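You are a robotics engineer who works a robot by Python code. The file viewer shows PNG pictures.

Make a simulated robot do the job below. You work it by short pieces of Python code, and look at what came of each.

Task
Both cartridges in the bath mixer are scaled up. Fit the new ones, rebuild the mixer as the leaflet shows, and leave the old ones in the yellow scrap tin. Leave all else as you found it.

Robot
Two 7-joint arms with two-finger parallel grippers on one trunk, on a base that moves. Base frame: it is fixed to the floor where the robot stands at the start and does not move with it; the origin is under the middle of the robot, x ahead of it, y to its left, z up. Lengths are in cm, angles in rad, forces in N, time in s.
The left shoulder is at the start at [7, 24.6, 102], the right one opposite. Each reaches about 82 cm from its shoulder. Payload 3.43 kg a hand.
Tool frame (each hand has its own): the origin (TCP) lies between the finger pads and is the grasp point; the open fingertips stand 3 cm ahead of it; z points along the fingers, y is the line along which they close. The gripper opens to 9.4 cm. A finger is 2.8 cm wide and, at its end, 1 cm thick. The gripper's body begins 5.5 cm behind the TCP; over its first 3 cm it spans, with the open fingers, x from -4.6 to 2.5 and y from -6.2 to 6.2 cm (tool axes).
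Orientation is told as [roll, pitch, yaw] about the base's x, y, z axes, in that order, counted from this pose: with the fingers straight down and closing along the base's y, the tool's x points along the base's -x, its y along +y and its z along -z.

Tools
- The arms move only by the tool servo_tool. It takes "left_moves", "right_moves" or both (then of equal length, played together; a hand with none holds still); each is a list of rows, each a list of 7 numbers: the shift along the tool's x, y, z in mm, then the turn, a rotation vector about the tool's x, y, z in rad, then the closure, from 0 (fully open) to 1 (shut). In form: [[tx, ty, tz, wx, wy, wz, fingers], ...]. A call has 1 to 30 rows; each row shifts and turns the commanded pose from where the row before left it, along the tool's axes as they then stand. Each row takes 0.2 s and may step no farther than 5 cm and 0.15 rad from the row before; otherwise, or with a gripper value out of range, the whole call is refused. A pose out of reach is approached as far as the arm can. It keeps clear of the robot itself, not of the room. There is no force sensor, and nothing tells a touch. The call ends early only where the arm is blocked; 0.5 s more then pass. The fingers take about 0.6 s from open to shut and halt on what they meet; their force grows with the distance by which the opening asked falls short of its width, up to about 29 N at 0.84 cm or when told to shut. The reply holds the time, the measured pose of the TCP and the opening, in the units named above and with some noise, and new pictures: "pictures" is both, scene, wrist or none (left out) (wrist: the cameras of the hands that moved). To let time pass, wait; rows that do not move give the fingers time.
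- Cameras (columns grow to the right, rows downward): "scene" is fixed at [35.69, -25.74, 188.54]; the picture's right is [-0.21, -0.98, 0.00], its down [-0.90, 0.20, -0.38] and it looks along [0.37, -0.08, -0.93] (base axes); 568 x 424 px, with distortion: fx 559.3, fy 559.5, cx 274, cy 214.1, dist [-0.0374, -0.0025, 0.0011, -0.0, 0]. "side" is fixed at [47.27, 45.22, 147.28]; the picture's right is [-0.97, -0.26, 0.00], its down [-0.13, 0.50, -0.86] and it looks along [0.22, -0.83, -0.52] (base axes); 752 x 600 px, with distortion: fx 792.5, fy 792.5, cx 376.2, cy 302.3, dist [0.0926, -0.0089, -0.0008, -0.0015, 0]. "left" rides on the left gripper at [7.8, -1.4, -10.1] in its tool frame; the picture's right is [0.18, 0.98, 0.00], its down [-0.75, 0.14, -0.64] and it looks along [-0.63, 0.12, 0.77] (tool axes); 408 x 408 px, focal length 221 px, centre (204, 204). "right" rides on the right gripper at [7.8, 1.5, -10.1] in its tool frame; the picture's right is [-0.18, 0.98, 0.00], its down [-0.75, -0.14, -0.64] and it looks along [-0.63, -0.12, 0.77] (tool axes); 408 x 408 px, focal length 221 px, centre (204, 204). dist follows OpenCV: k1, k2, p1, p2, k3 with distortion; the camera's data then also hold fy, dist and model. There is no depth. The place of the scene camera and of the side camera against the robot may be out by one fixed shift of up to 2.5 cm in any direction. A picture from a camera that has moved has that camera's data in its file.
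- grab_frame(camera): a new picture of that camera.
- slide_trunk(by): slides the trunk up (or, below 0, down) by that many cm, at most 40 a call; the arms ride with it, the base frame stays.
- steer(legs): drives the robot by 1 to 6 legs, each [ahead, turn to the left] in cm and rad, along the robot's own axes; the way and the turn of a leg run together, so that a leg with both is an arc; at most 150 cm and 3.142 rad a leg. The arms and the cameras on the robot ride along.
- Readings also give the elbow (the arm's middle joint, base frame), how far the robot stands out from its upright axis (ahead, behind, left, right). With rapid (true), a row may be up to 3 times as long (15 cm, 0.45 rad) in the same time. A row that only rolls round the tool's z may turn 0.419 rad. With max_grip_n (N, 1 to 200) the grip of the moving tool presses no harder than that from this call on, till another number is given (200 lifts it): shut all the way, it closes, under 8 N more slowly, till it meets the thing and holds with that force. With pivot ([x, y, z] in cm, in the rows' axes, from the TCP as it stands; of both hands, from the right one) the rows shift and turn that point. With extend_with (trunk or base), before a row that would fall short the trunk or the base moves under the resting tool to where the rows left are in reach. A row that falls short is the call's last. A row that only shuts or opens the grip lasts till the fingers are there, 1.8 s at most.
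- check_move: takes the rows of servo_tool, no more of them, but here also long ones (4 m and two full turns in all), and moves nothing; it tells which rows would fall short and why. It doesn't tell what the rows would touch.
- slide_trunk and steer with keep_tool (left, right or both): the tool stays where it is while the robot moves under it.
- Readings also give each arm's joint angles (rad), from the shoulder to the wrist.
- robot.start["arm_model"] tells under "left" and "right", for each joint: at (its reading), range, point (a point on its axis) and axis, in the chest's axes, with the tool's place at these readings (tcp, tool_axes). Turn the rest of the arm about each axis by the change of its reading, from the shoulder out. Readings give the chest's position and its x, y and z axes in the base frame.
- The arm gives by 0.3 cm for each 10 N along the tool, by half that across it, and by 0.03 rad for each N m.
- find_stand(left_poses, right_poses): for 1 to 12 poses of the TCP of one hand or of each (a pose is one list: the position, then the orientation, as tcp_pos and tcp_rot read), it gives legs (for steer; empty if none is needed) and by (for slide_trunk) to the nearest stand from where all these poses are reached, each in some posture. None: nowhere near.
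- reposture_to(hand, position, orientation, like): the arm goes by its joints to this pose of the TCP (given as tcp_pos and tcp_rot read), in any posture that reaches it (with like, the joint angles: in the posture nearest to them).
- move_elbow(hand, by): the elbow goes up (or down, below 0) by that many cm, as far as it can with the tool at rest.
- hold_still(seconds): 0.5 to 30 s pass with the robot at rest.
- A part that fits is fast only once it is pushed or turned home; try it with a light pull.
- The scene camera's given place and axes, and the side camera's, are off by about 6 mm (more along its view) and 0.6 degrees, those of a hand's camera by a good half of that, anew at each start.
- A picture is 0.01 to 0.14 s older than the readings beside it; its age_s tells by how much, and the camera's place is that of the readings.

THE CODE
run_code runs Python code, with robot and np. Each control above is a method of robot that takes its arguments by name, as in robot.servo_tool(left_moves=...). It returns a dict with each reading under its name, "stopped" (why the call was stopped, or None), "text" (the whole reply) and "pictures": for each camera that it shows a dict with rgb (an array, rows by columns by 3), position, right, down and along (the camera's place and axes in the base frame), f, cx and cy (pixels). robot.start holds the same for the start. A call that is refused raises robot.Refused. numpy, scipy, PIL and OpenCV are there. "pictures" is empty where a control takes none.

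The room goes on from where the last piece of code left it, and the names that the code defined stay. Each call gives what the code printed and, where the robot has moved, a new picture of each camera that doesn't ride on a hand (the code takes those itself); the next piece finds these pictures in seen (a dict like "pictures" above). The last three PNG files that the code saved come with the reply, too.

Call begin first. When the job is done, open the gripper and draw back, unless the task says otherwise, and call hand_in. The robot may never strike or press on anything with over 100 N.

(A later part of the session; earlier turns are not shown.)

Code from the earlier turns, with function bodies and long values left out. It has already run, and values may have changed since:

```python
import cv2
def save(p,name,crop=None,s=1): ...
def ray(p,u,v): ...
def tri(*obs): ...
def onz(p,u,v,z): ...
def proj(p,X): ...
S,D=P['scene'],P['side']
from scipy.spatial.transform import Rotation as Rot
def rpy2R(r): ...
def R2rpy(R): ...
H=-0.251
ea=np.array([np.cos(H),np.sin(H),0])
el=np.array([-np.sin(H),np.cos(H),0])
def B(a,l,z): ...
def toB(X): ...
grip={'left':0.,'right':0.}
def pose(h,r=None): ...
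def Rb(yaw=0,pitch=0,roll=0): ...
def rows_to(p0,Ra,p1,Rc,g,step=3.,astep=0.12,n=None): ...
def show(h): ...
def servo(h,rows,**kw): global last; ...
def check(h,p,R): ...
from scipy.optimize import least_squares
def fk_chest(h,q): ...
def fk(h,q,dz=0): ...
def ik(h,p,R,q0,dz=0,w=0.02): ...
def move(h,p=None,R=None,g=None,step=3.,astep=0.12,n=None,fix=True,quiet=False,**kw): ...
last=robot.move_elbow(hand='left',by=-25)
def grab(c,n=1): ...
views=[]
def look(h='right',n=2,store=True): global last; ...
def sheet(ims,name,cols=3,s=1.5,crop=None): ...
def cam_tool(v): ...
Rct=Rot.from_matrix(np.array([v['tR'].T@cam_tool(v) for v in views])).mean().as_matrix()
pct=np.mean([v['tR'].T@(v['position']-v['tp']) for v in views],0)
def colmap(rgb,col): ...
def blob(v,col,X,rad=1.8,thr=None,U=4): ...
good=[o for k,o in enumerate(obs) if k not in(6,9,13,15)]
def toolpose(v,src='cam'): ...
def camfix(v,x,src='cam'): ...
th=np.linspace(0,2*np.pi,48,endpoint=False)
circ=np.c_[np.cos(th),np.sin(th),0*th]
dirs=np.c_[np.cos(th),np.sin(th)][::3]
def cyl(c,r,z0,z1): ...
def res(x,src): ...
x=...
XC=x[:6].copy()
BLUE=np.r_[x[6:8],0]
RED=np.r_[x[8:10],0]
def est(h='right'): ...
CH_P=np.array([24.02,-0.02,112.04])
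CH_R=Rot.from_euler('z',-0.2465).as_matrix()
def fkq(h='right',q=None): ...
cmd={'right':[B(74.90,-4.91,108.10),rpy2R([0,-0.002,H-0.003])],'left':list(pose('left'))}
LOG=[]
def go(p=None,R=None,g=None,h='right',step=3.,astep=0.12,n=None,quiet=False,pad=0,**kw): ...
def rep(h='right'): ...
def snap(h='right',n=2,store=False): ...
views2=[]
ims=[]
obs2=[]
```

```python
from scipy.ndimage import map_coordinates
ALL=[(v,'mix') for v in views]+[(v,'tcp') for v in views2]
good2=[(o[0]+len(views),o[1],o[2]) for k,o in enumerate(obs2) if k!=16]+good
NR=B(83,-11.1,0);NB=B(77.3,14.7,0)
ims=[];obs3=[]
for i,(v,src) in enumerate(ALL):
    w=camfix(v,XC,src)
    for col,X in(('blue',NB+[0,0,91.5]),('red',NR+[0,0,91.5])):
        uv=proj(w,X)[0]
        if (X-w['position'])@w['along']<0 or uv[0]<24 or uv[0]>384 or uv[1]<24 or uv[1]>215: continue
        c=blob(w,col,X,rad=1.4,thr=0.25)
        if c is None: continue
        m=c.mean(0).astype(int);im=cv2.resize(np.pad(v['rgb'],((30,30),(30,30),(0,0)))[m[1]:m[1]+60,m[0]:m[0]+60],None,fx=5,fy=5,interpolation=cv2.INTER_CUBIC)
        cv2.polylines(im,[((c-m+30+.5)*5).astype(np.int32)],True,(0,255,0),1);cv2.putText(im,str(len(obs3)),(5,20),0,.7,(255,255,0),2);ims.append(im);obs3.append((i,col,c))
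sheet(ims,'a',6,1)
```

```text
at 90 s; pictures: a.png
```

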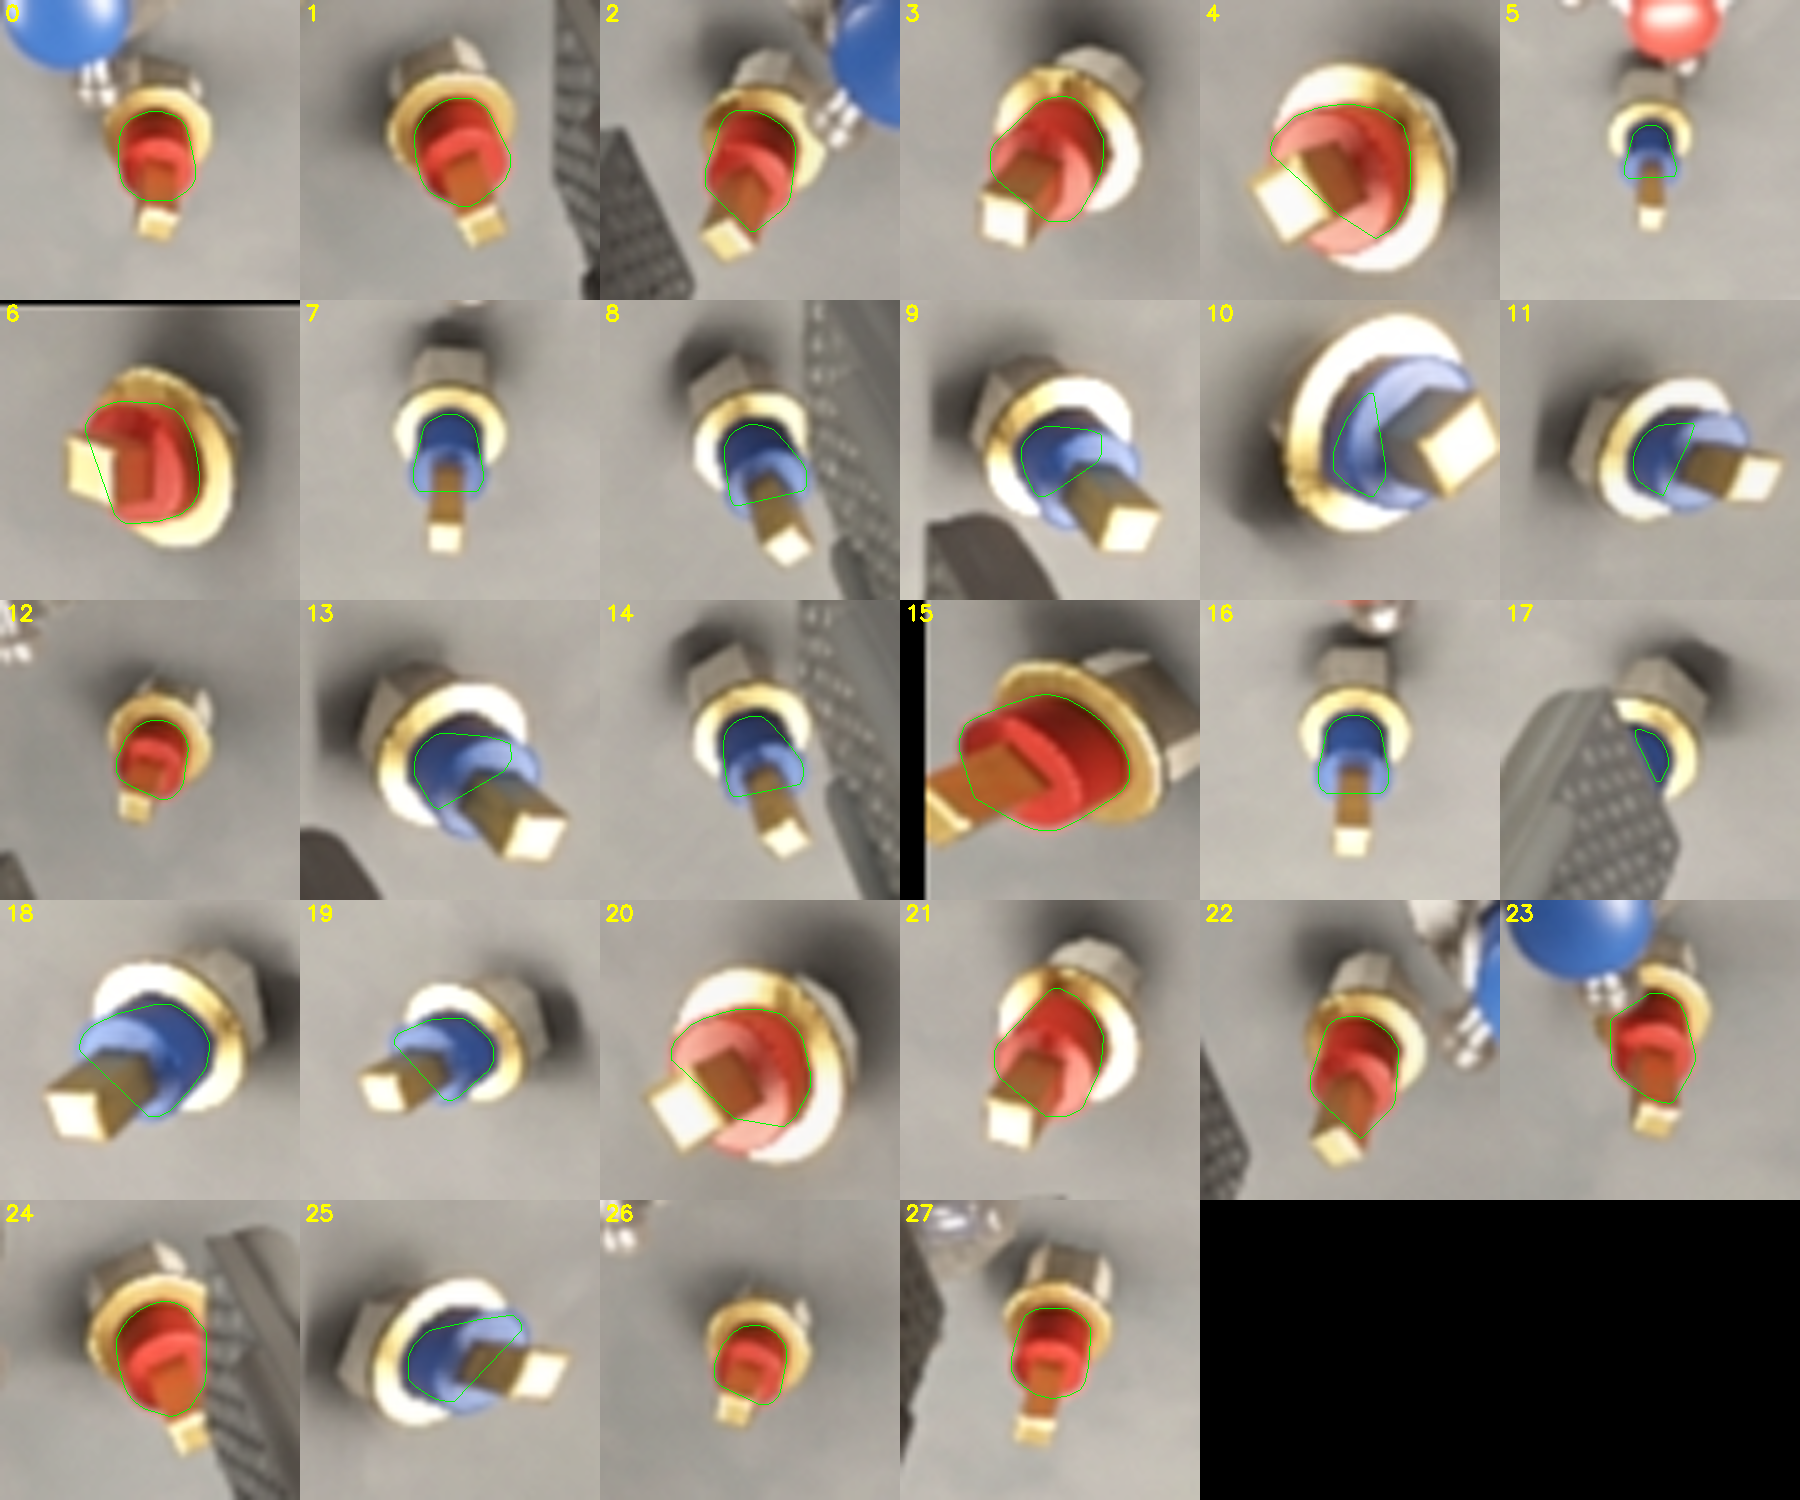

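```python
pk={0:(156,223),1:(482,227),2:(727,240),3:(1004,219),4:(1290,198),5:(1651,217),6:(91,470),7:(445,538),8:(787,545),9:(1130,529),10:(1461,443),11:(1754,476),12:(134,806),13:(536,836),14:(785,837),16:(1352,841),18:(76,1114),19:(383,1091),20:(684,1112),21:(1010,1124),22:(1336,1144),23:(1657,1120),24:(189,1435),25:(544,1373),26:(734,1410),27:(1034,1430)}
pts=[]
for k,(X,Y) in pk.items():
    i,col,c=obs3[k];m=c.mean(0).astype(int);pts.append((i,col,np.array([X%300,Y%300])/5-.5-30+m))
N=len(ALL);sig=np.array([0.06]*len(views)+[0.04]*len(views2))
def res(x):
    out=[];ws=[]
    for i,(v,src) in enumerate(ALL):
        w=camfix(v,x,src);w['position']=w['position']+x[20+3*i:23+3*i];ws.append(w)
    for i,col,c in good2:
        ctr=x[6:8] if col=='blue' else x[8:10];r=x[12] if col=='blue' else x[13]
        uv=proj(ws[i],cyl(ctr,r,x[10],x[11]))
        out+=list(((uv@dirs.T).max(0)-(c@dirs.T).max(0))/1.2)
    for i,col,uv in pts:
        out+=list((proj(ws[i],x[14:17] if col=='red' else x[17:20])[0]-uv)/0.35)
    return np.r_[out,x[:3]/.3,x[3:6]/.006,(x[20:].reshape(-1,3)/sig[:,None]).ravel()]
x0=np.r_[XC,BLUE[:2],RED[:2],98,99.4,1,1,NR+[0,0,94.4],NB+[0,0,94.4],np.zeros(3*N)]
s=least_squares(res,x0,loss='soft_l1',f_scale=1.5);x=s.x
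sd=np.sqrt(np.diag(np.linalg.inv(s.jac.T@s.jac)))
print(x[:6].round(4),sd[:20].round(3));print(toB([*x[6:8],0]),toB([*x[8:10],0]),x[10:14].round(2),toB(x[14:17]),toB(x[17:20]))
print(np.array([toB(d) for d in x[20:].reshape(-1,3)]).T)
print((s.fun[len(good2)*16:len(good2)*16+2*len(pts)]*.35).round(1))
```

```text
[-0.089   0.31   -0.015   0.0008 -0.0047 -0.0076] [0.047 0.033 0.3   0.002 0.002 0.002 0.02  0.019 0.019 0.02  0.305 0.304
 0.011 0.011 0.034 0.027 0.309 0.043 0.047 0.311]
[ 75.05 -11.42   0.  ] [75.11  3.58  0.  ] [98.03 99.45  0.98  1.02] [ 83.28 -11.4   94.18] [77.53 14.77 94.09]
[[-0.01  0.08  0.01  0.07  0.03  0.13  0.    0.03 -0.   -0.    0.04 -0.02
   0.03  0.03  0.01 -0.02 -0.03 -0.01 -0.02 -0.11  0.01  0.02 -0.   -0.05
  -0.01 -0.1   0.02]
 [-0.03 -0.02 -0.03 -0.03 -0.04 -0.05 -0.02 -0.07  0.   -0.01  0.03 -0.
  -0.08  0.    0.03  0.01  0.    0.01  0.08 -0.01 -0.01 -0.02  0.03 -0.02
   0.03  0.01  0.04]
 [-0.02  0.05  0.01  0.03 -0.1  -0.02 -0.04 -0.09  0.    0.01  0.09  0.04
   0.02 -0.    0.01  0.    0.    0.01 -0.    0.02 -0.05  0.    0.01 -0.03
  -0.01 -0.    0.  ]]
[ 0.1  0.3  0.1  0.  -0.2 -0.  -0.2  0.   0.3 -0.   0.   0.2 -0.1  0.2
  0.1 -0.6  0.   0.   0.  -0.1  0.3 -0.  -0.2  0.3 -0.2  0.  -0.1  0.1
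  0.1  0.2  0.3  0.2 -0.  -0.1  0.1  0.3  0.9 -0.1 -0.1  0.1  0.   0.4
 -0.5 -0.1  0.4 -0.5 -0.2 -0.3 -0.1 -0.2  0.4  0.1]
at 90 s; pictures: none, as the robot has not moved
```

```python
XC=x[:6].copy();BLUE=np.r_[x[6:8],0];RED=np.r_[x[8:10],0];NR=np.r_[x[14:16],0];NB=np.r_[x[17:19],0]
def cam(v): return camfix(v,XC,'tcp')
def T2W(v,X): return v['tp']+np.atleast_2d(X)@v['tR'].T
def overlay(v,lines,crop,s=5,col=(0,255,0)):
    u0,v0,u1,v1=[int(c) for c in crop]
    im=cv2.resize(np.pad(v['rgb'],((100,100),(100,100),(0,0)))[v0+100:v1+100,u0+100:u1+100],None,fx=s,fy=s,interpolation=cv2.INTER_CUBIC)
    for L in lines:
        uv=(proj(v,L)-[u0,v0]+.5)*s-.5
        if len(uv)==1: cv2.circle(im,tuple((uv[0]*16).astype(int)),32,col,-1,cv2.LINE_AA,4)
        else: cv2.polylines(im,[(uv*16).astype(np.int32)],True,col,1,cv2.LINE_AA,4)
    return im
go(B(68,-22,106),Rb(0))
fv=[]
for g in(0,0.5,1):
    go(g=g,pad=3);v=cam(snap());fv.append(v)
ims=[]
for v in fv:
    w=v['w']/2
    ims.append(overlay(v,[T2W(v,[[1.4,s*w,3],[-1.4,s*w,3],[-1.4,s*w,-1],[1.4,s*w,-1]]) for s in(-1,1)]+[T2W(v,[0,0,0])],(80,120,330,260),6))
save(np.vstack(ims),'a')
go(g=0)
```

```text
r cmd [ 68. -22. 106.] yaw 0.000 | tcp- [ 0.15 -0.08  0.16] fk- [ 0.07 -0.09  0.37] [0.004 0.003 0.   ] w 9.39 q7 1.489 t 92.5
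r cmd [ 68. -22. 106.] yaw 0.000 | tcp- [ 0.15 -0.09  0.19] fk- [ 0.07 -0.04  0.3 ] [ 0.003  0.005 -0.   ] w 9.39 q7 1.491 t 93.3
r cmd [ 68. -22. 106.] yaw 0.000 | tcp- [ 0.18 -0.07  0.18] fk- [ 0.11 -0.08  0.32] [ 0.004  0.005 -0.   ] w 4.67 q7 1.489 t 94.7
r cmd [ 68. -22. 106.] yaw 0.000 | tcp- [ 0.19 -0.08  0.18] fk- [ 0.11 -0.09  0.29] [ 0.003  0.006 -0.001] w 0.0 q7 1.489 t 95.9
r cmd [ 68. -22. 106.] yaw 0.000 | tcp- [0.08 0.03 0.18] fk- [ 0.12 -0.06  0.38] [ 0.004  0.005 -0.   ] w 9.42 q7 1.489 t 96.9
at 97 s; pictures: scene, side
```

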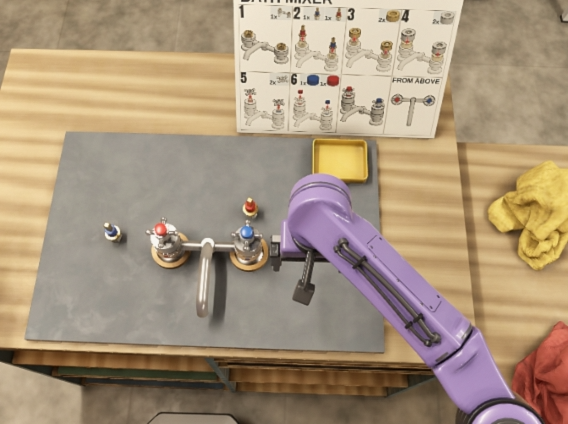

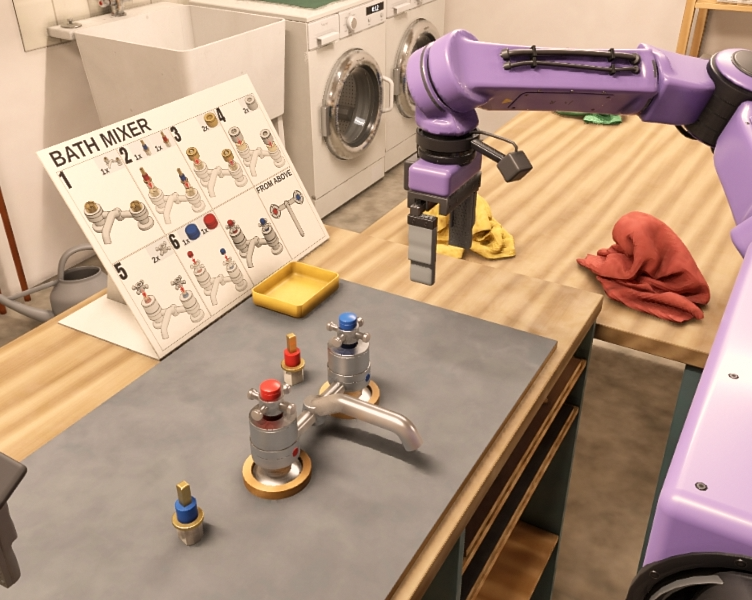

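View /workdir/runs/start0/a.png

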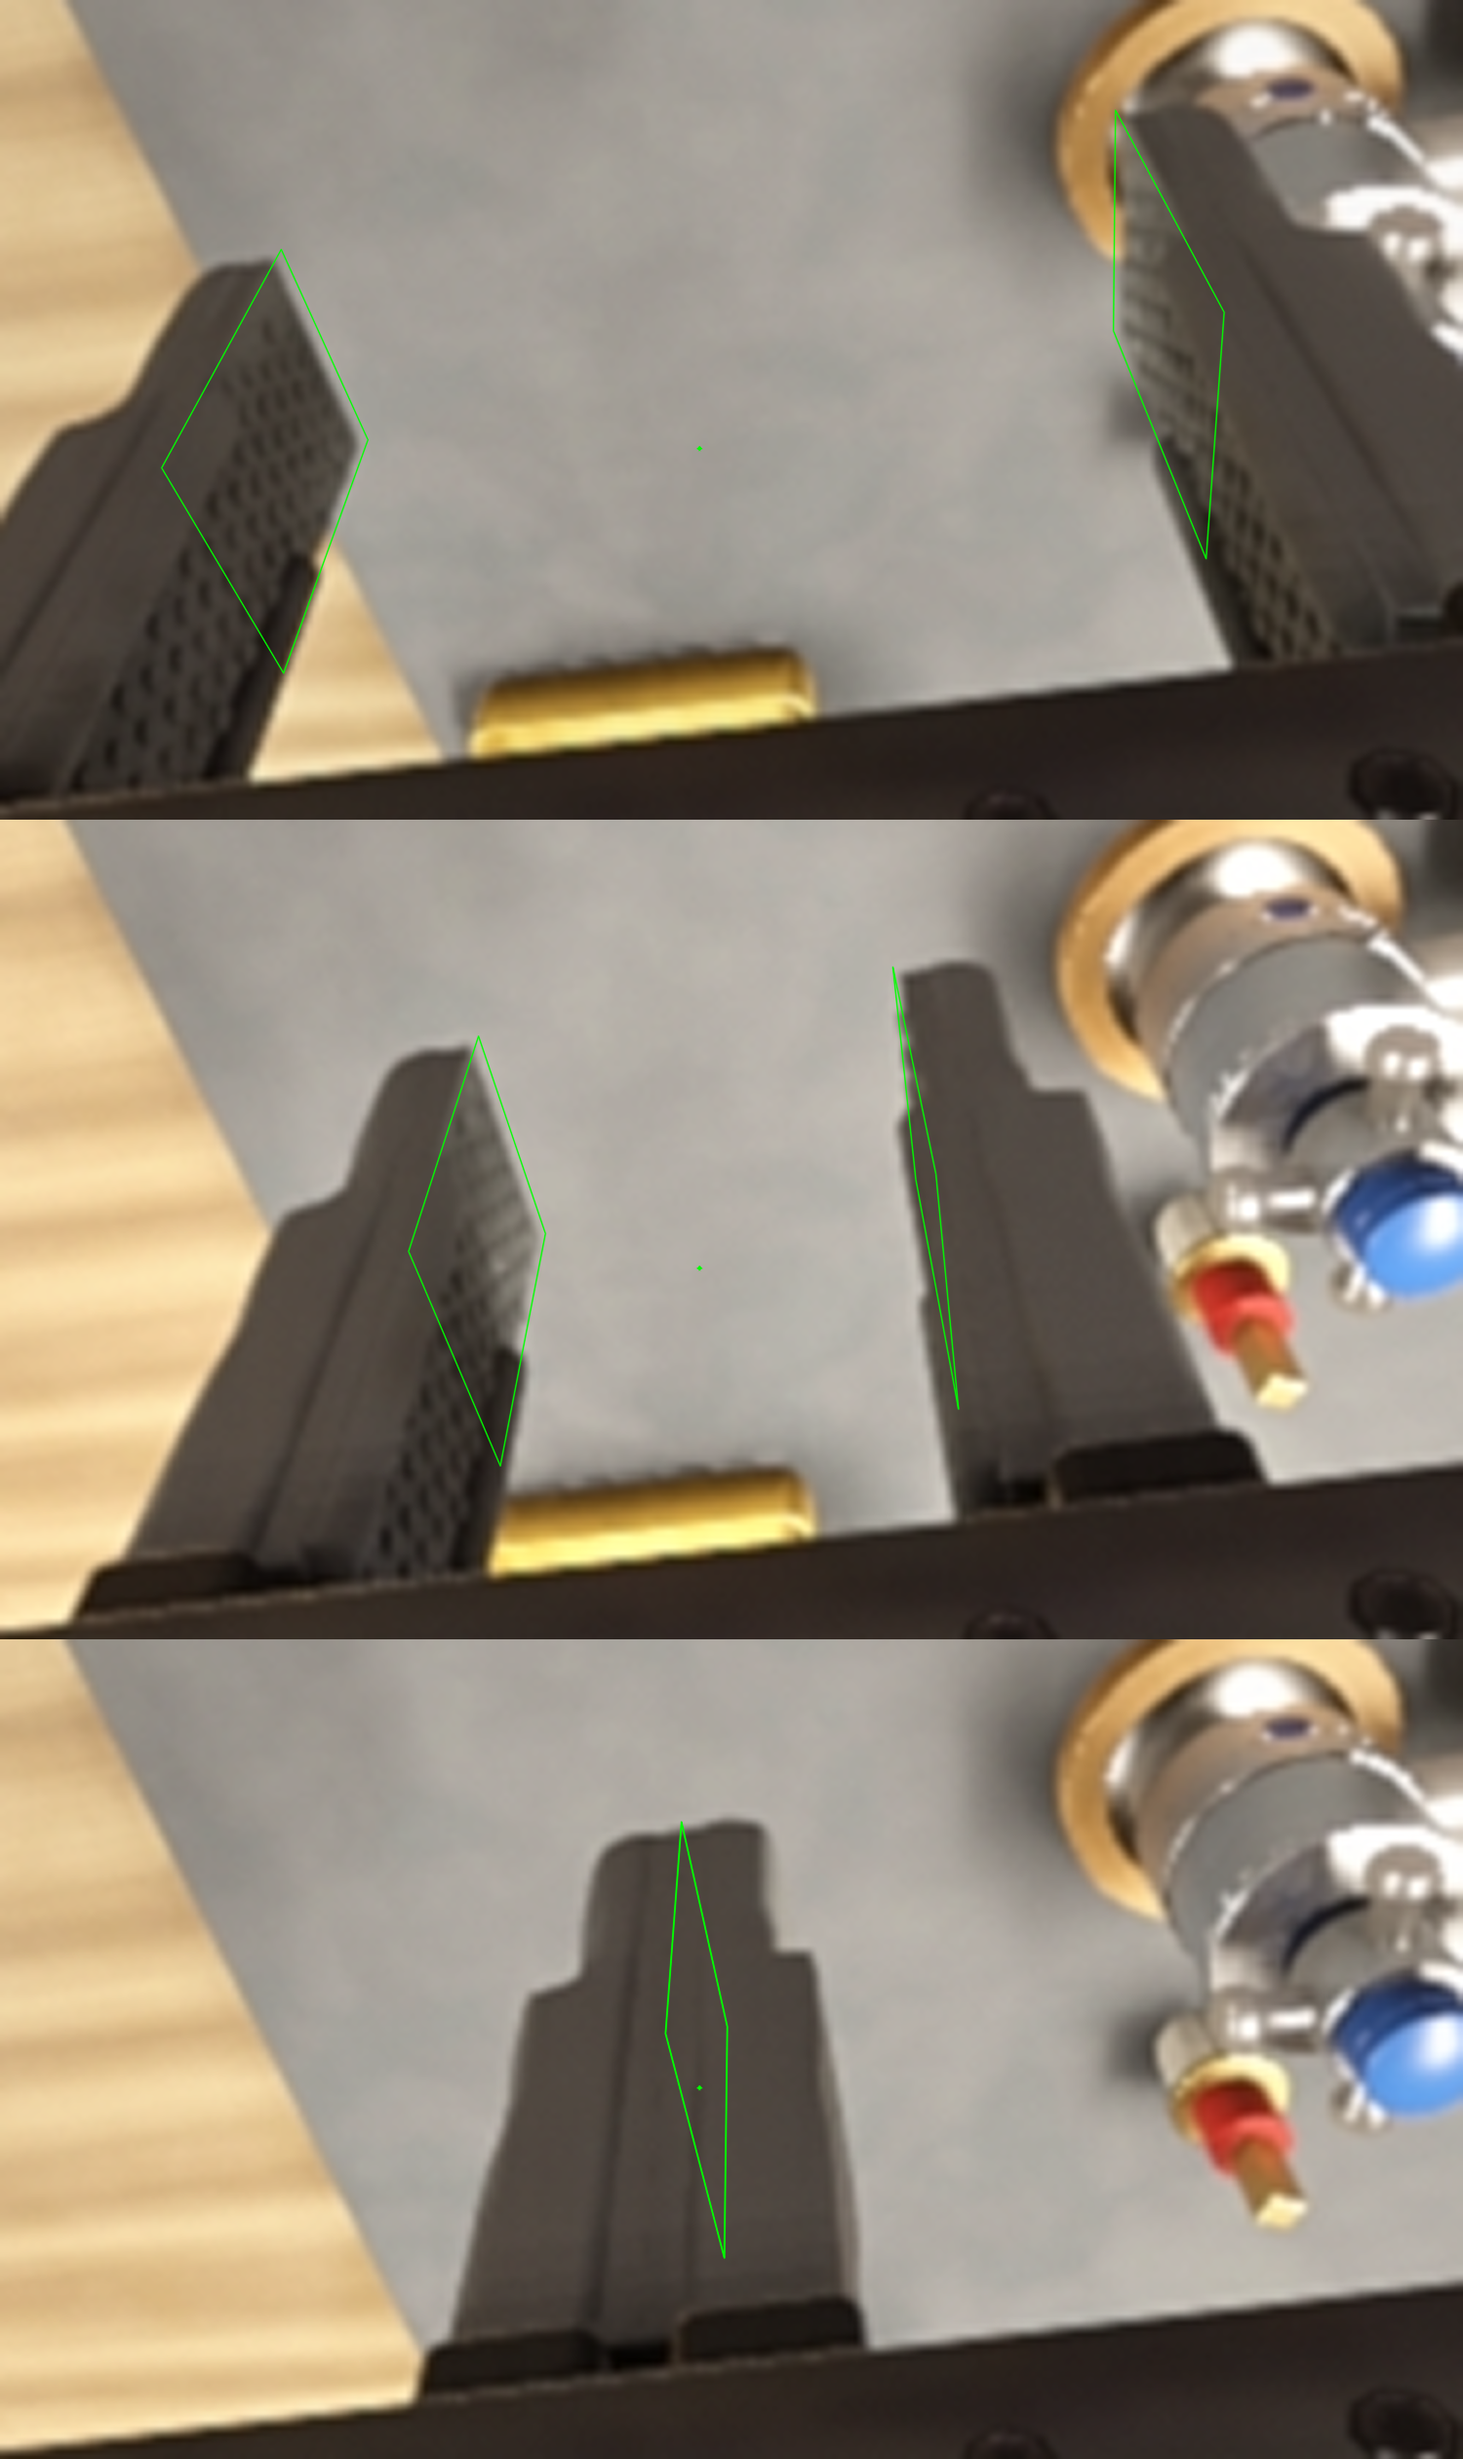

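```python
def fixcam(p,x):
    w=dict(p);Rc=cam_tool(p)@Rot.from_rotvec(x[3:6]).as_matrix();w['position']=np.array(p['position'])+x[:3];w['right'],w['down'],w['along']=Rc.T;return w
PT=np.array([RED+[0,0,99.45],BLUE+[0,0,99.45],NB+[0,0,94.09],NR+[0,0,94.18]])
uvD=(np.array([[482,386],[791,115],[131,781],[565,182]])+.5)/4-.5+[150,290]
uvS=(np.array([[421,292],[943,310],[102,272],[958,120]])+.5)/6-.5+[90,180]
XF={}
for n,p,uv in(('side',D,uvD),('scene',S,uvS)):
    s=least_squares(lambda x:np.r_[(proj(fixcam(p,x),PT)-uv).ravel()/.3,x[:3]/1.3,x[3:]/.01],np.zeros(6));XF[n]=s.x;print(n,s.x.round(3),(s.fun[:8]*.3).round(2))
def side(n=3): return fixcam(grab('side',n),XF['side'])
def scene(n=3): return fixcam(grab('scene',n),XF['scene'])
def ring(c,r,z): return circ*r+[c[0],c[1],z]
def around(v,X,rad):
    uv=proj(v,X)[0];r=int(rad*v['f']/((X-v['position'])@v['along']));return (int(uv[0])-r,int(uv[1])-r,int(uv[0])+r,int(uv[1])+r)
d=side(5);Dfix=d;S0=scene(5)
L=[ring(RED,1,99.45),ring(RED,2.4,95.5),ring(RED,2.4,93),ring(RED,3.6,88.3),ring(RED,3.6,87.3)]
save(overlay(d,L,around(d,RED+[0,0,93],8),8),'a')
L=[ring(NB,.85,92),ring(NB,1.3,90),ring(NB,1.0,87.5)]
save(overlay(d,L,around(d,NB+[0,0,91],5),10),'b')
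for n,(us,ud) in dict(matcorner=((384.5,351),(556.5,342))).items(): print(toB(tri((S0,*us),(d,*ud))[0]))
```

```text
side [-0.495 -0.669  2.24  -0.009  0.004 -0.015] [ 0.03 -0.03 -0.01 -0.26 -0.02 -0.    0.01  0.3 ]
scene [ 0.075 -0.852  1.434  0.     0.005  0.005] [ 0.23  0.17 -0.31 -0.23 -0.23 -0.07  0.32  0.13]
[ 56.93 -36.67  87.67]
at 97 s; pictures: a.png, b.png
```

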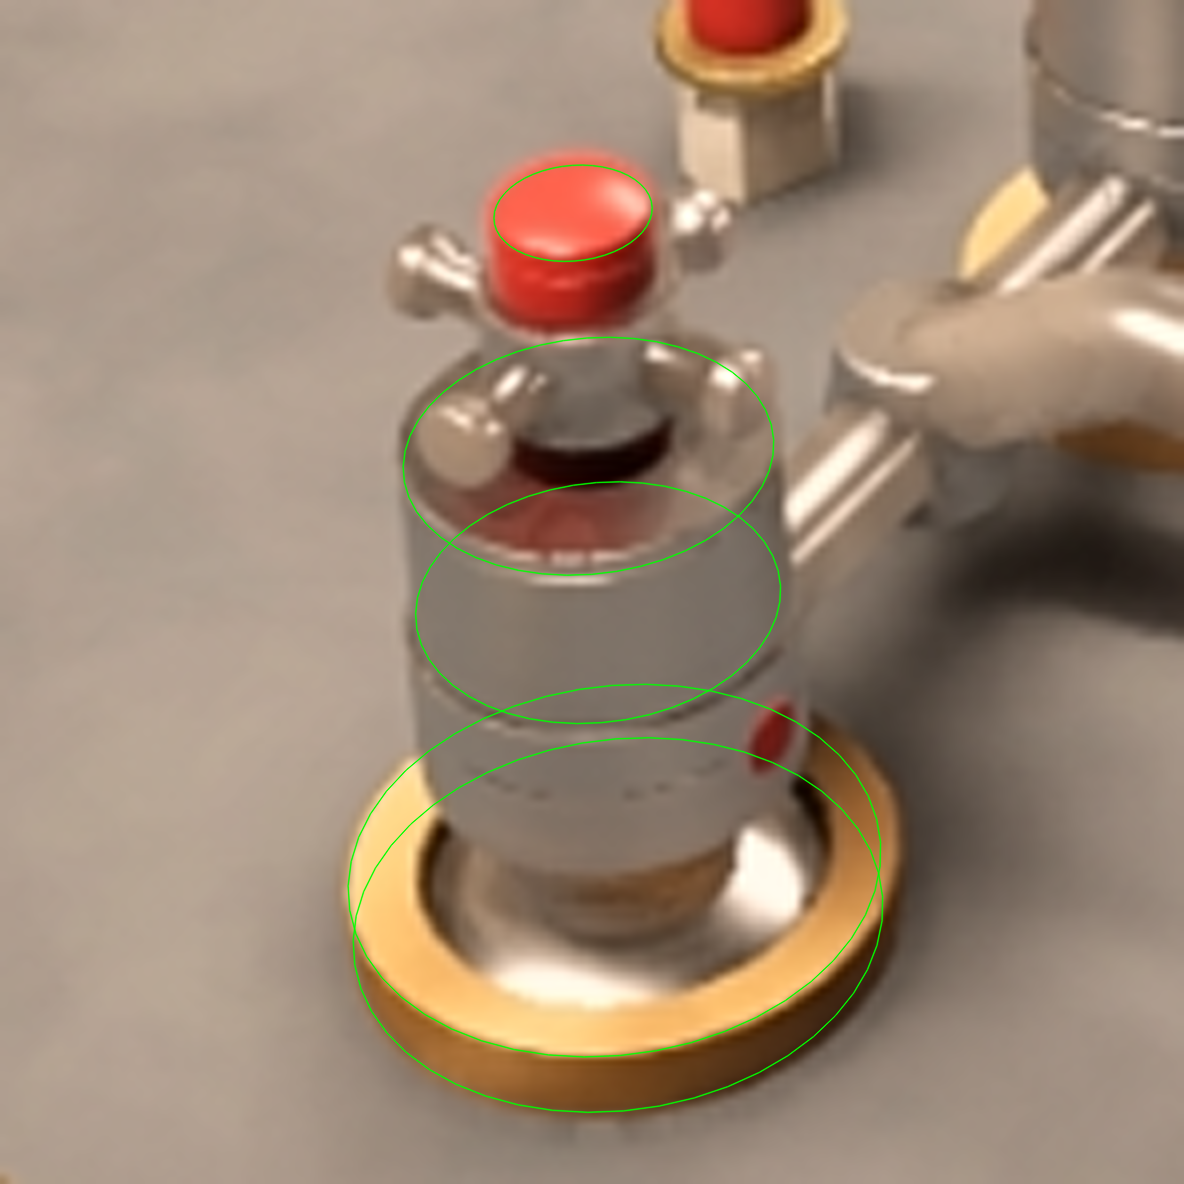

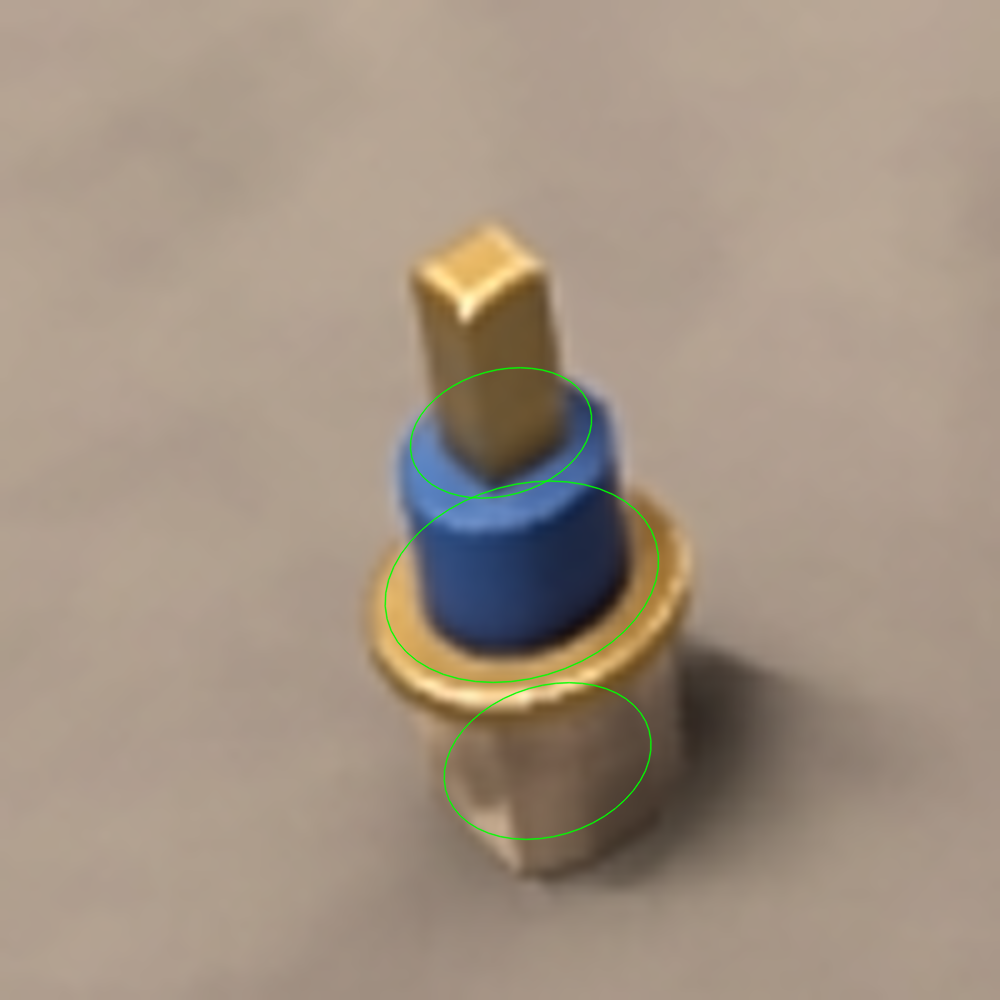

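```python
def sph(v,c,r):
    d=c-v['position'];d/=np.linalg.norm(d);a=np.cross(d,[0,0,1.]);a/=np.linalg.norm(a);b=np.cross(d,a)
    return c+r*(np.outer(np.cos(th),a)+np.outer(np.sin(th),b))
def dirB(y): return np.cos(y)*ea+np.sin(y)*el
def handle(v,C,z,yaw=0,Ra=2.45,rb=.55):
    return [sph(v,C+[0,0,z]+Ra*dirB(yaw+k*np.pi/2),rb) for k in range(4)]+[ring(C,1.3,z+.8),ring(C,1.3,z-.9)]
ims=[]
for C,idx in((RED,(0,1,3,5)),(BLUE,(7,9,11,12))):
  for i in idx:
    v=cam(views2[i]);ims.append(cv2.resize(overlay(v,handle(v,C,97.2),around(v,C+[0,0,97],4),5),(480,480)))
for C in(RED,BLUE):
  for v in (Dfix,S0): ims.append(cv2.resize(overlay(v,handle(v,C,97.2),around(v,C+[0,0,97],4),8),(480,480)))
sheet(ims,'a',4,1)
```

```text
at 97 s; pictures: a.png
```

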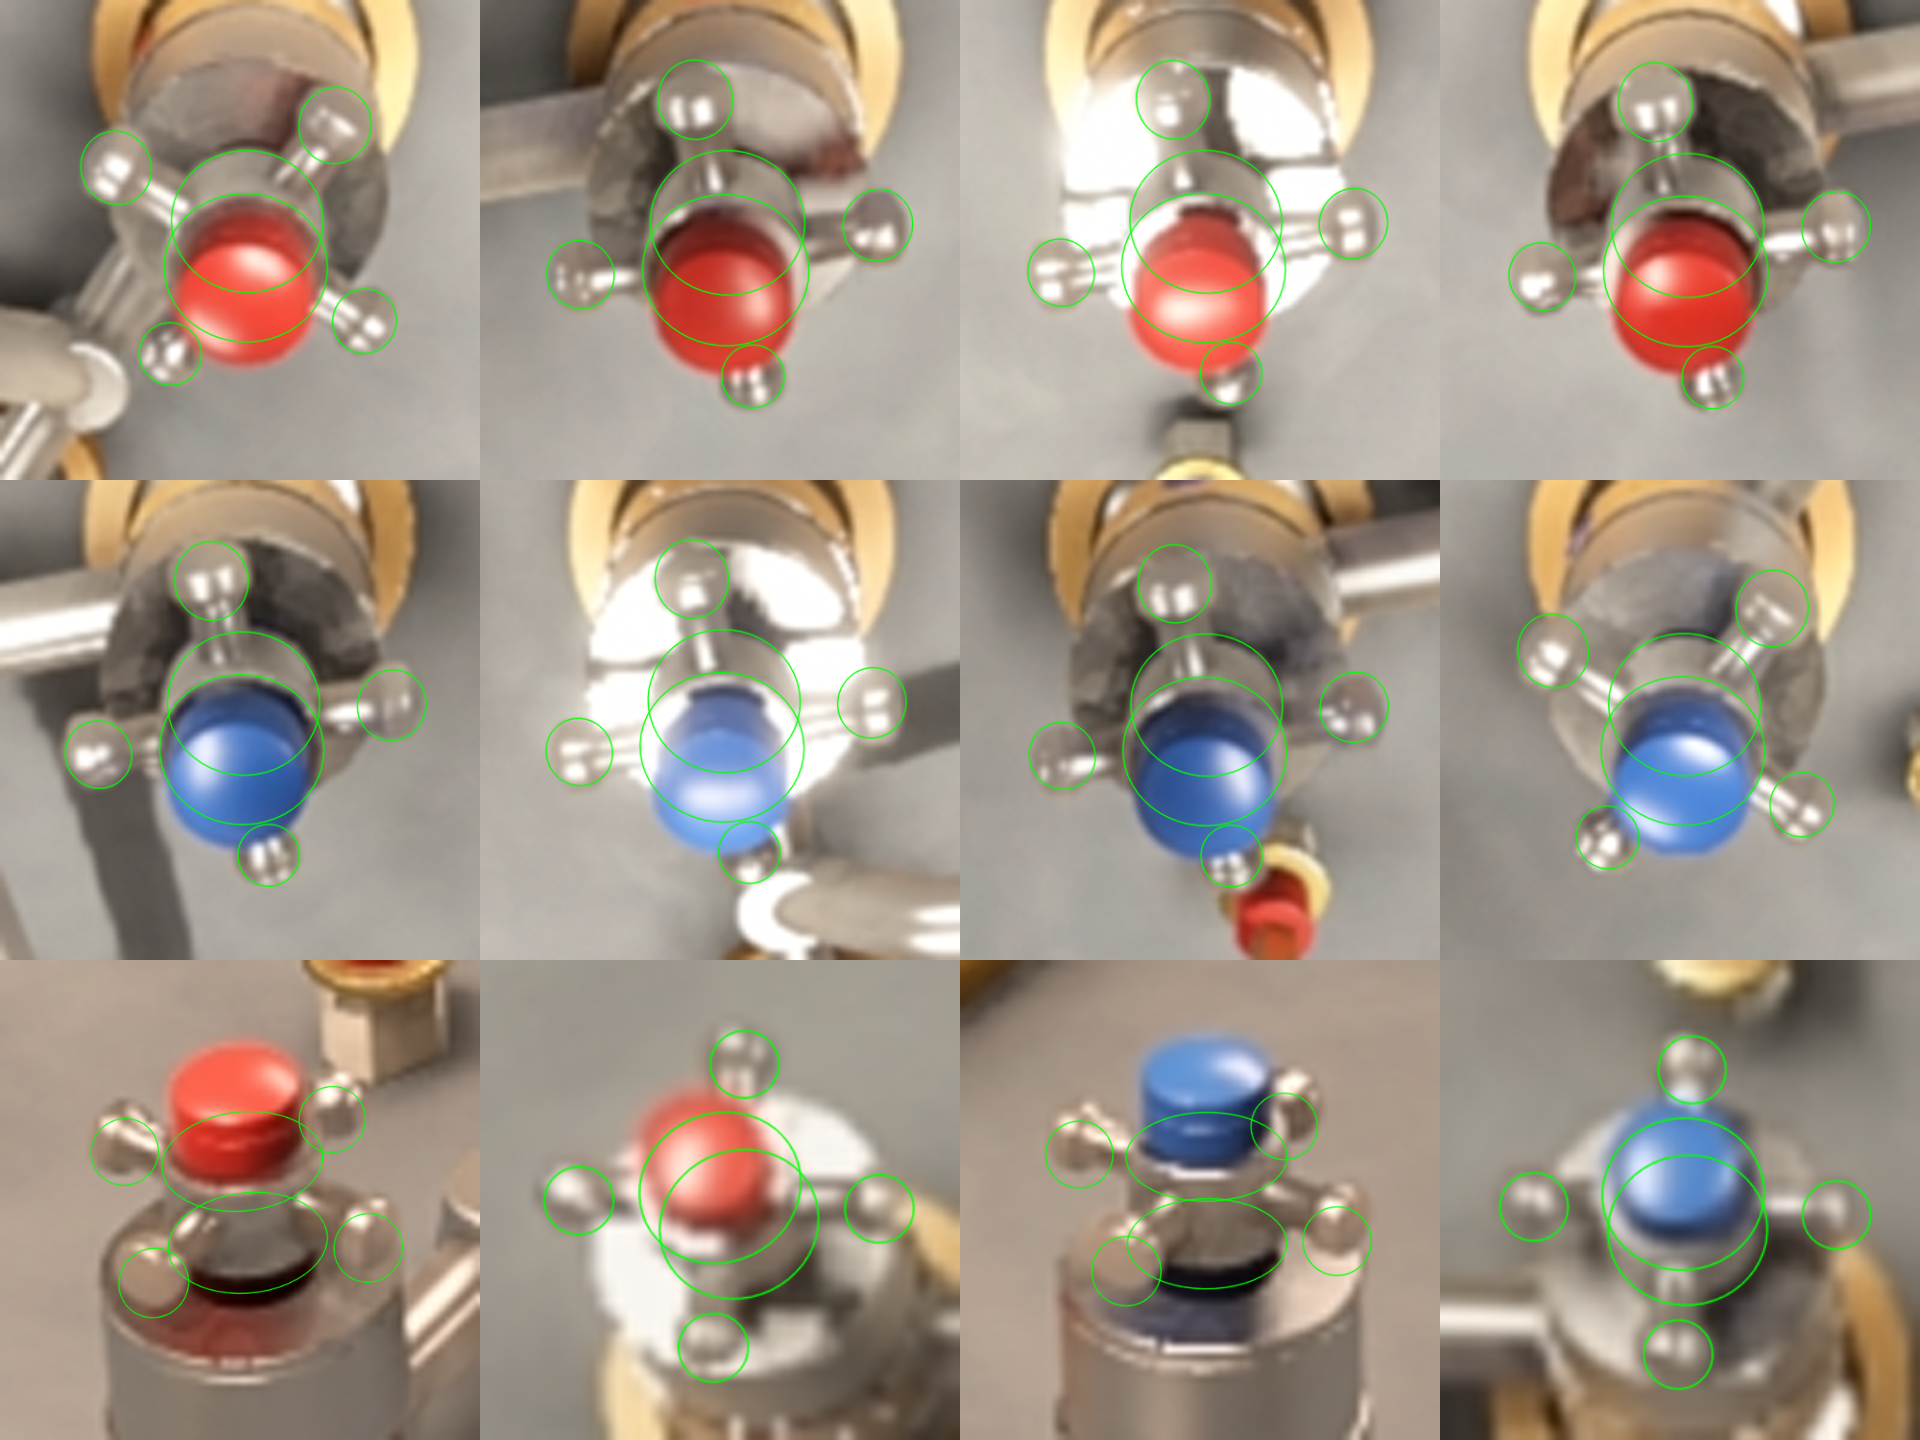

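```python
def G(w): return float(np.clip(1-w/9.4,0,1))
def Z(z): return np.array([0,0,z],float)
def both(X,rad=5,lines=(),name='a',n=2,size=800):
    v=cam(snap(n=n));d=side(n)
    a=overlay(v,lines,around(v,X,rad),6);b=overlay(d,lines,around(d,X,rad),8)
    im=np.hstack([cv2.resize(a,(size,size),interpolation=cv2.INTER_AREA),cv2.resize(b,(size,size),interpolation=cv2.INTER_CUBIC)])
    if name: save(im,name)
    return v,d,im
go(BLUE+Z(105),Rb(0),g=G(4))
go(BLUE+Z(101.5),step=1,pad=2)
v,d,_=both(BLUE+Z(98.5))
```

```text
r cmd [ 75.05 -11.42 105.  ] yaw 0.000 | tcp- [0.05 0.21 0.09] fk- [0.06 0.11 0.05] [ 0.002  0.    -0.002] w 4.06 q7 1.478 t 98.5
r cmd [ 75.05 -11.42 101.5 ] yaw 0.000 | tcp- [ 0.06 -0.02 -0.05] fk- [-0.1  -0.03 -0.11] [ 0.002  0.002 -0.001] w 4.06 q7 1.464 t 99.8
at 100 s; pictures: scene, side, a.png
```

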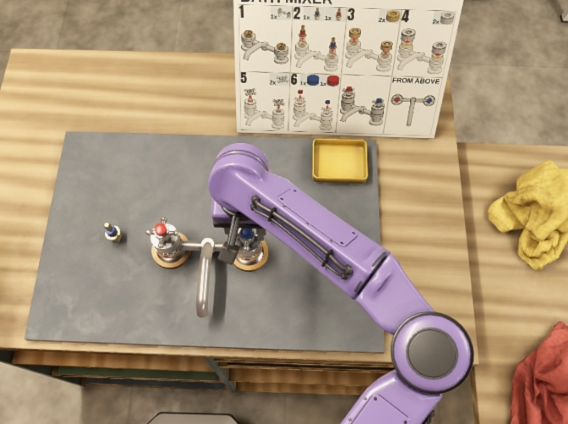

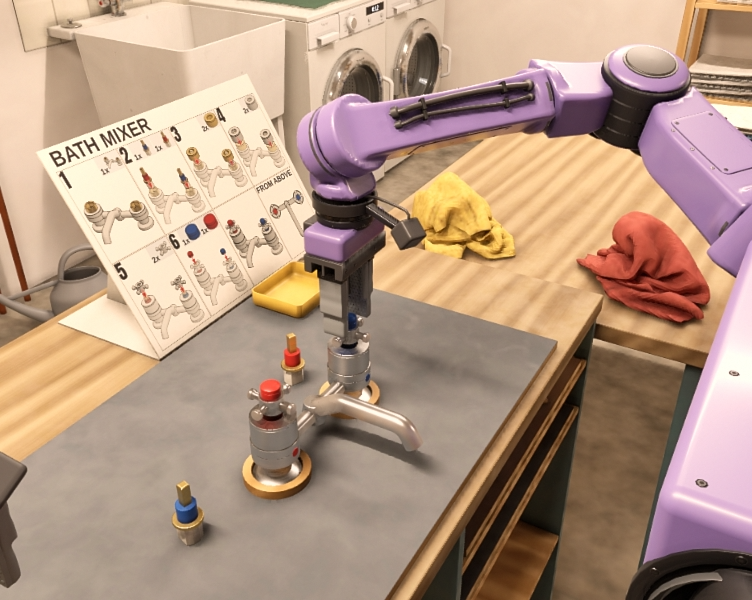

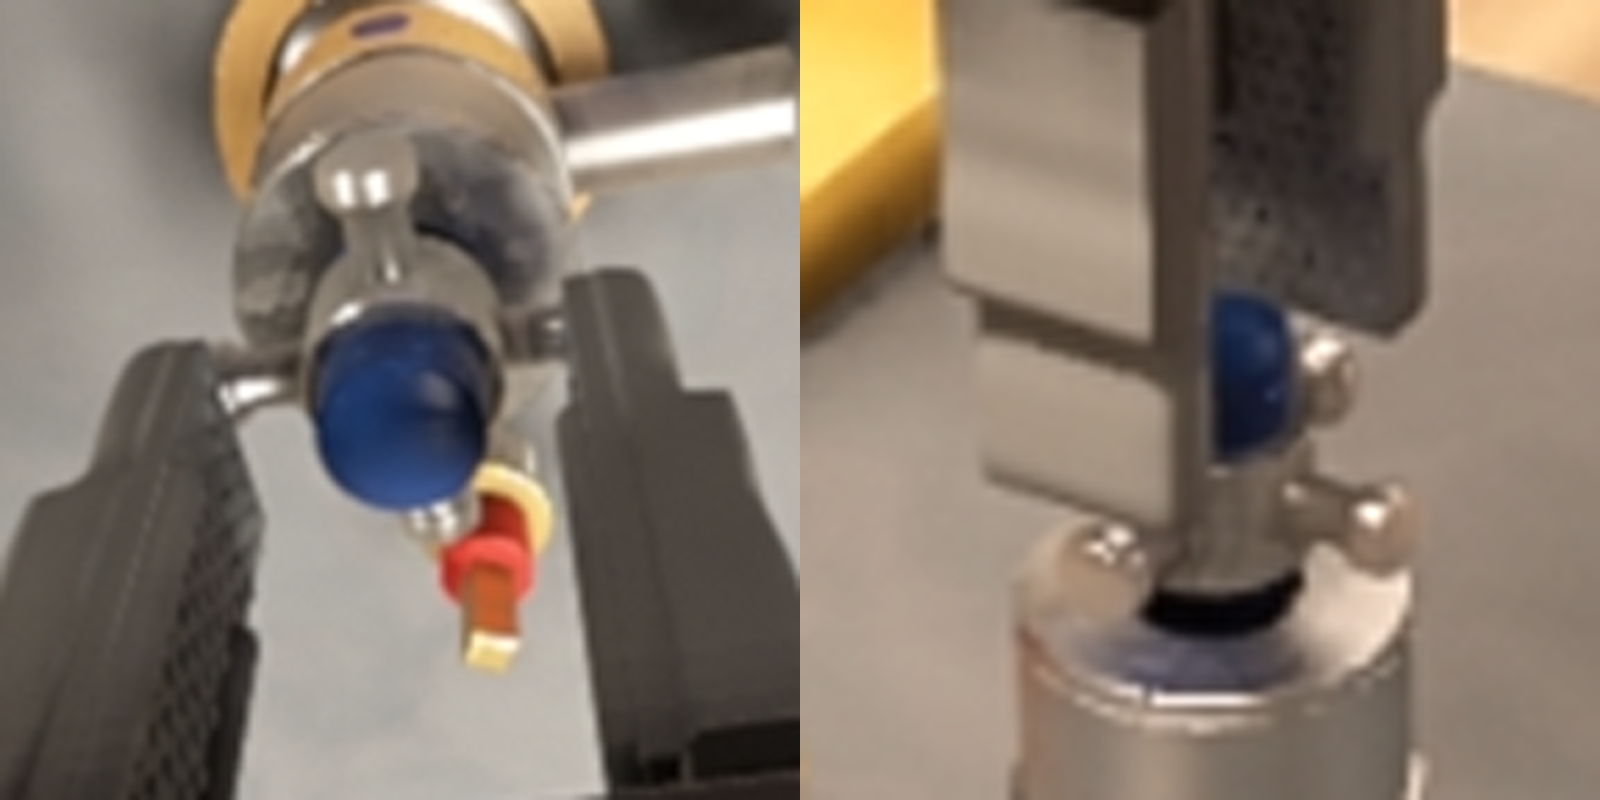

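```python
go(BLUE+Z(101.4),pad=1)
go(g=1,max_grip_n=25,pad=2)
ims=[both(BLUE+Z(96),9,name=None,size=600)[2]]
for dz in(0.2,0.4,0.7):
    go(BLUE+Z(101.4+dz),pad=2)
ims.append(both(BLUE+Z(96),9,name=None,size=600)[2])
save(np.vstack(ims),'a')
```

```text
r cmd [ 75.05 -11.42 101.4 ] yaw 0.000 | tcp- [ 0.05 -0.02  0.07] fk- [-0.08 -0.03  0.08] [ 0.002  0.    -0.003] w 4.06 q7 1.466 t 100.4
r cmd [ 75.05 -11.42 101.4 ] yaw 0.000 | tcp- [ 0.08 -0.01  0.04] fk- [-0.06  0.    0.01] [ 0.001  0.002 -0.001] w 2.02 q7 1.464 t 101.8
r cmd [ 75.05 -11.42 101.6 ] yaw 0.000 | tcp- [ 0.09 -0.01 -0.16] fk- [-0.06 -0.03 -0.17] [ 0.001  0.002 -0.002] w 2.02 q7 1.464 t 102.5
r cmd [ 75.05 -11.42 101.8 ] yaw 0.000 | tcp- [-0.04  0.05  0.02] fk- [-0.04  0.04 -0.05] [ 0.002  0.001 -0.   ] w 2.02 q7 1.464 t 103.2
r cmd [ 75.05 -11.42 102.1 ] yaw 0.000 | tcp- [ 0.05  0.05 -0.05] fk- [0.01 0.01 0.01] [ 0.002  0.    -0.002] w 2.02 q7 1.466 t 103.9
at 104 s; pictures: scene, side, a.png
```

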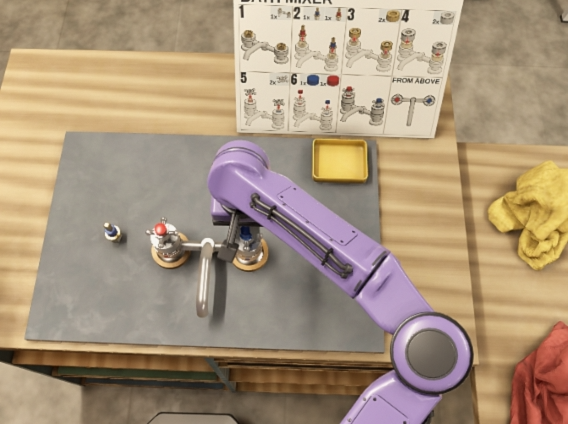

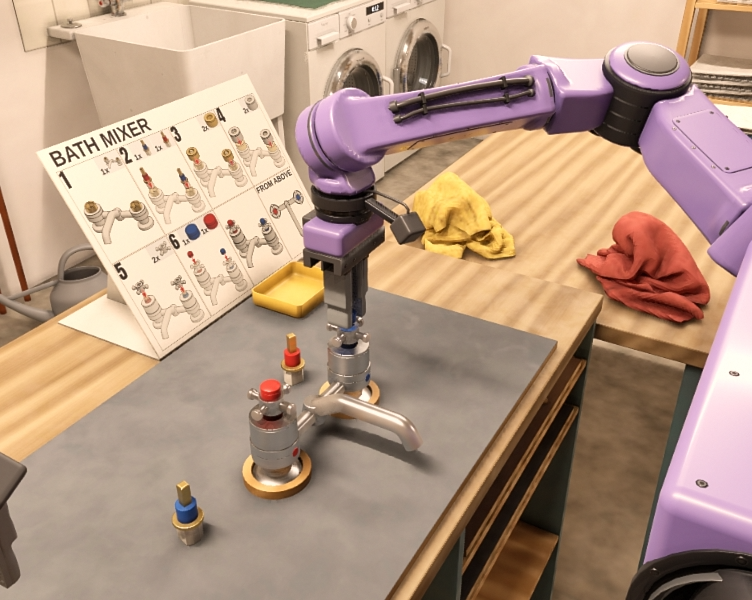

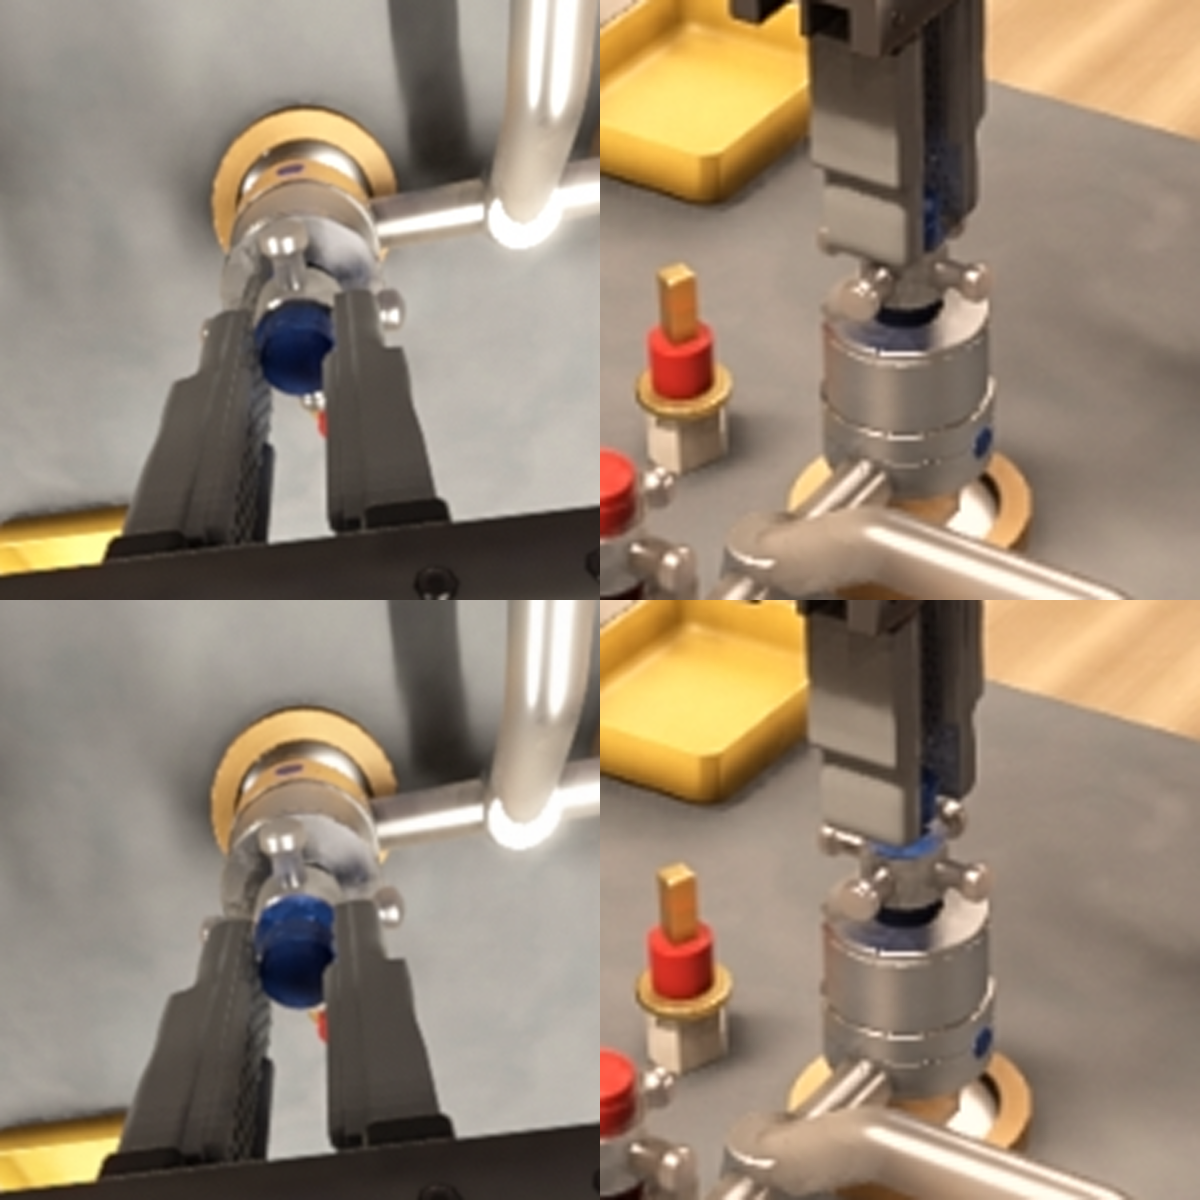

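```python
go(BLUE+Z(103),step=.5)
go(BLUE+Z(105),step=1,pad=1)
v,d,_=both(BLUE+Z(100),5,lines=[ring(BLUE,1.05,98.1+3.6)])
```

```text
r cmd [ 75.05 -11.42 103.  ] yaw 0.000 | tcp- [0.06 0.24 0.03] fk- [-0.04  0.15 -0.05] [ 0.002  0.    -0.001] w 2.02 q7 1.47 t 104.7
r cmd [ 75.05 -11.42 105.  ] yaw 0.000 | tcp- [-0.05  0.13 -0.11] fk- [-0.16  0.04 -0.11] [ 0.002  0.001 -0.002] w 2.02 q7 1.491 t 105.5
at 105 s; pictures: scene, side, a.png
```

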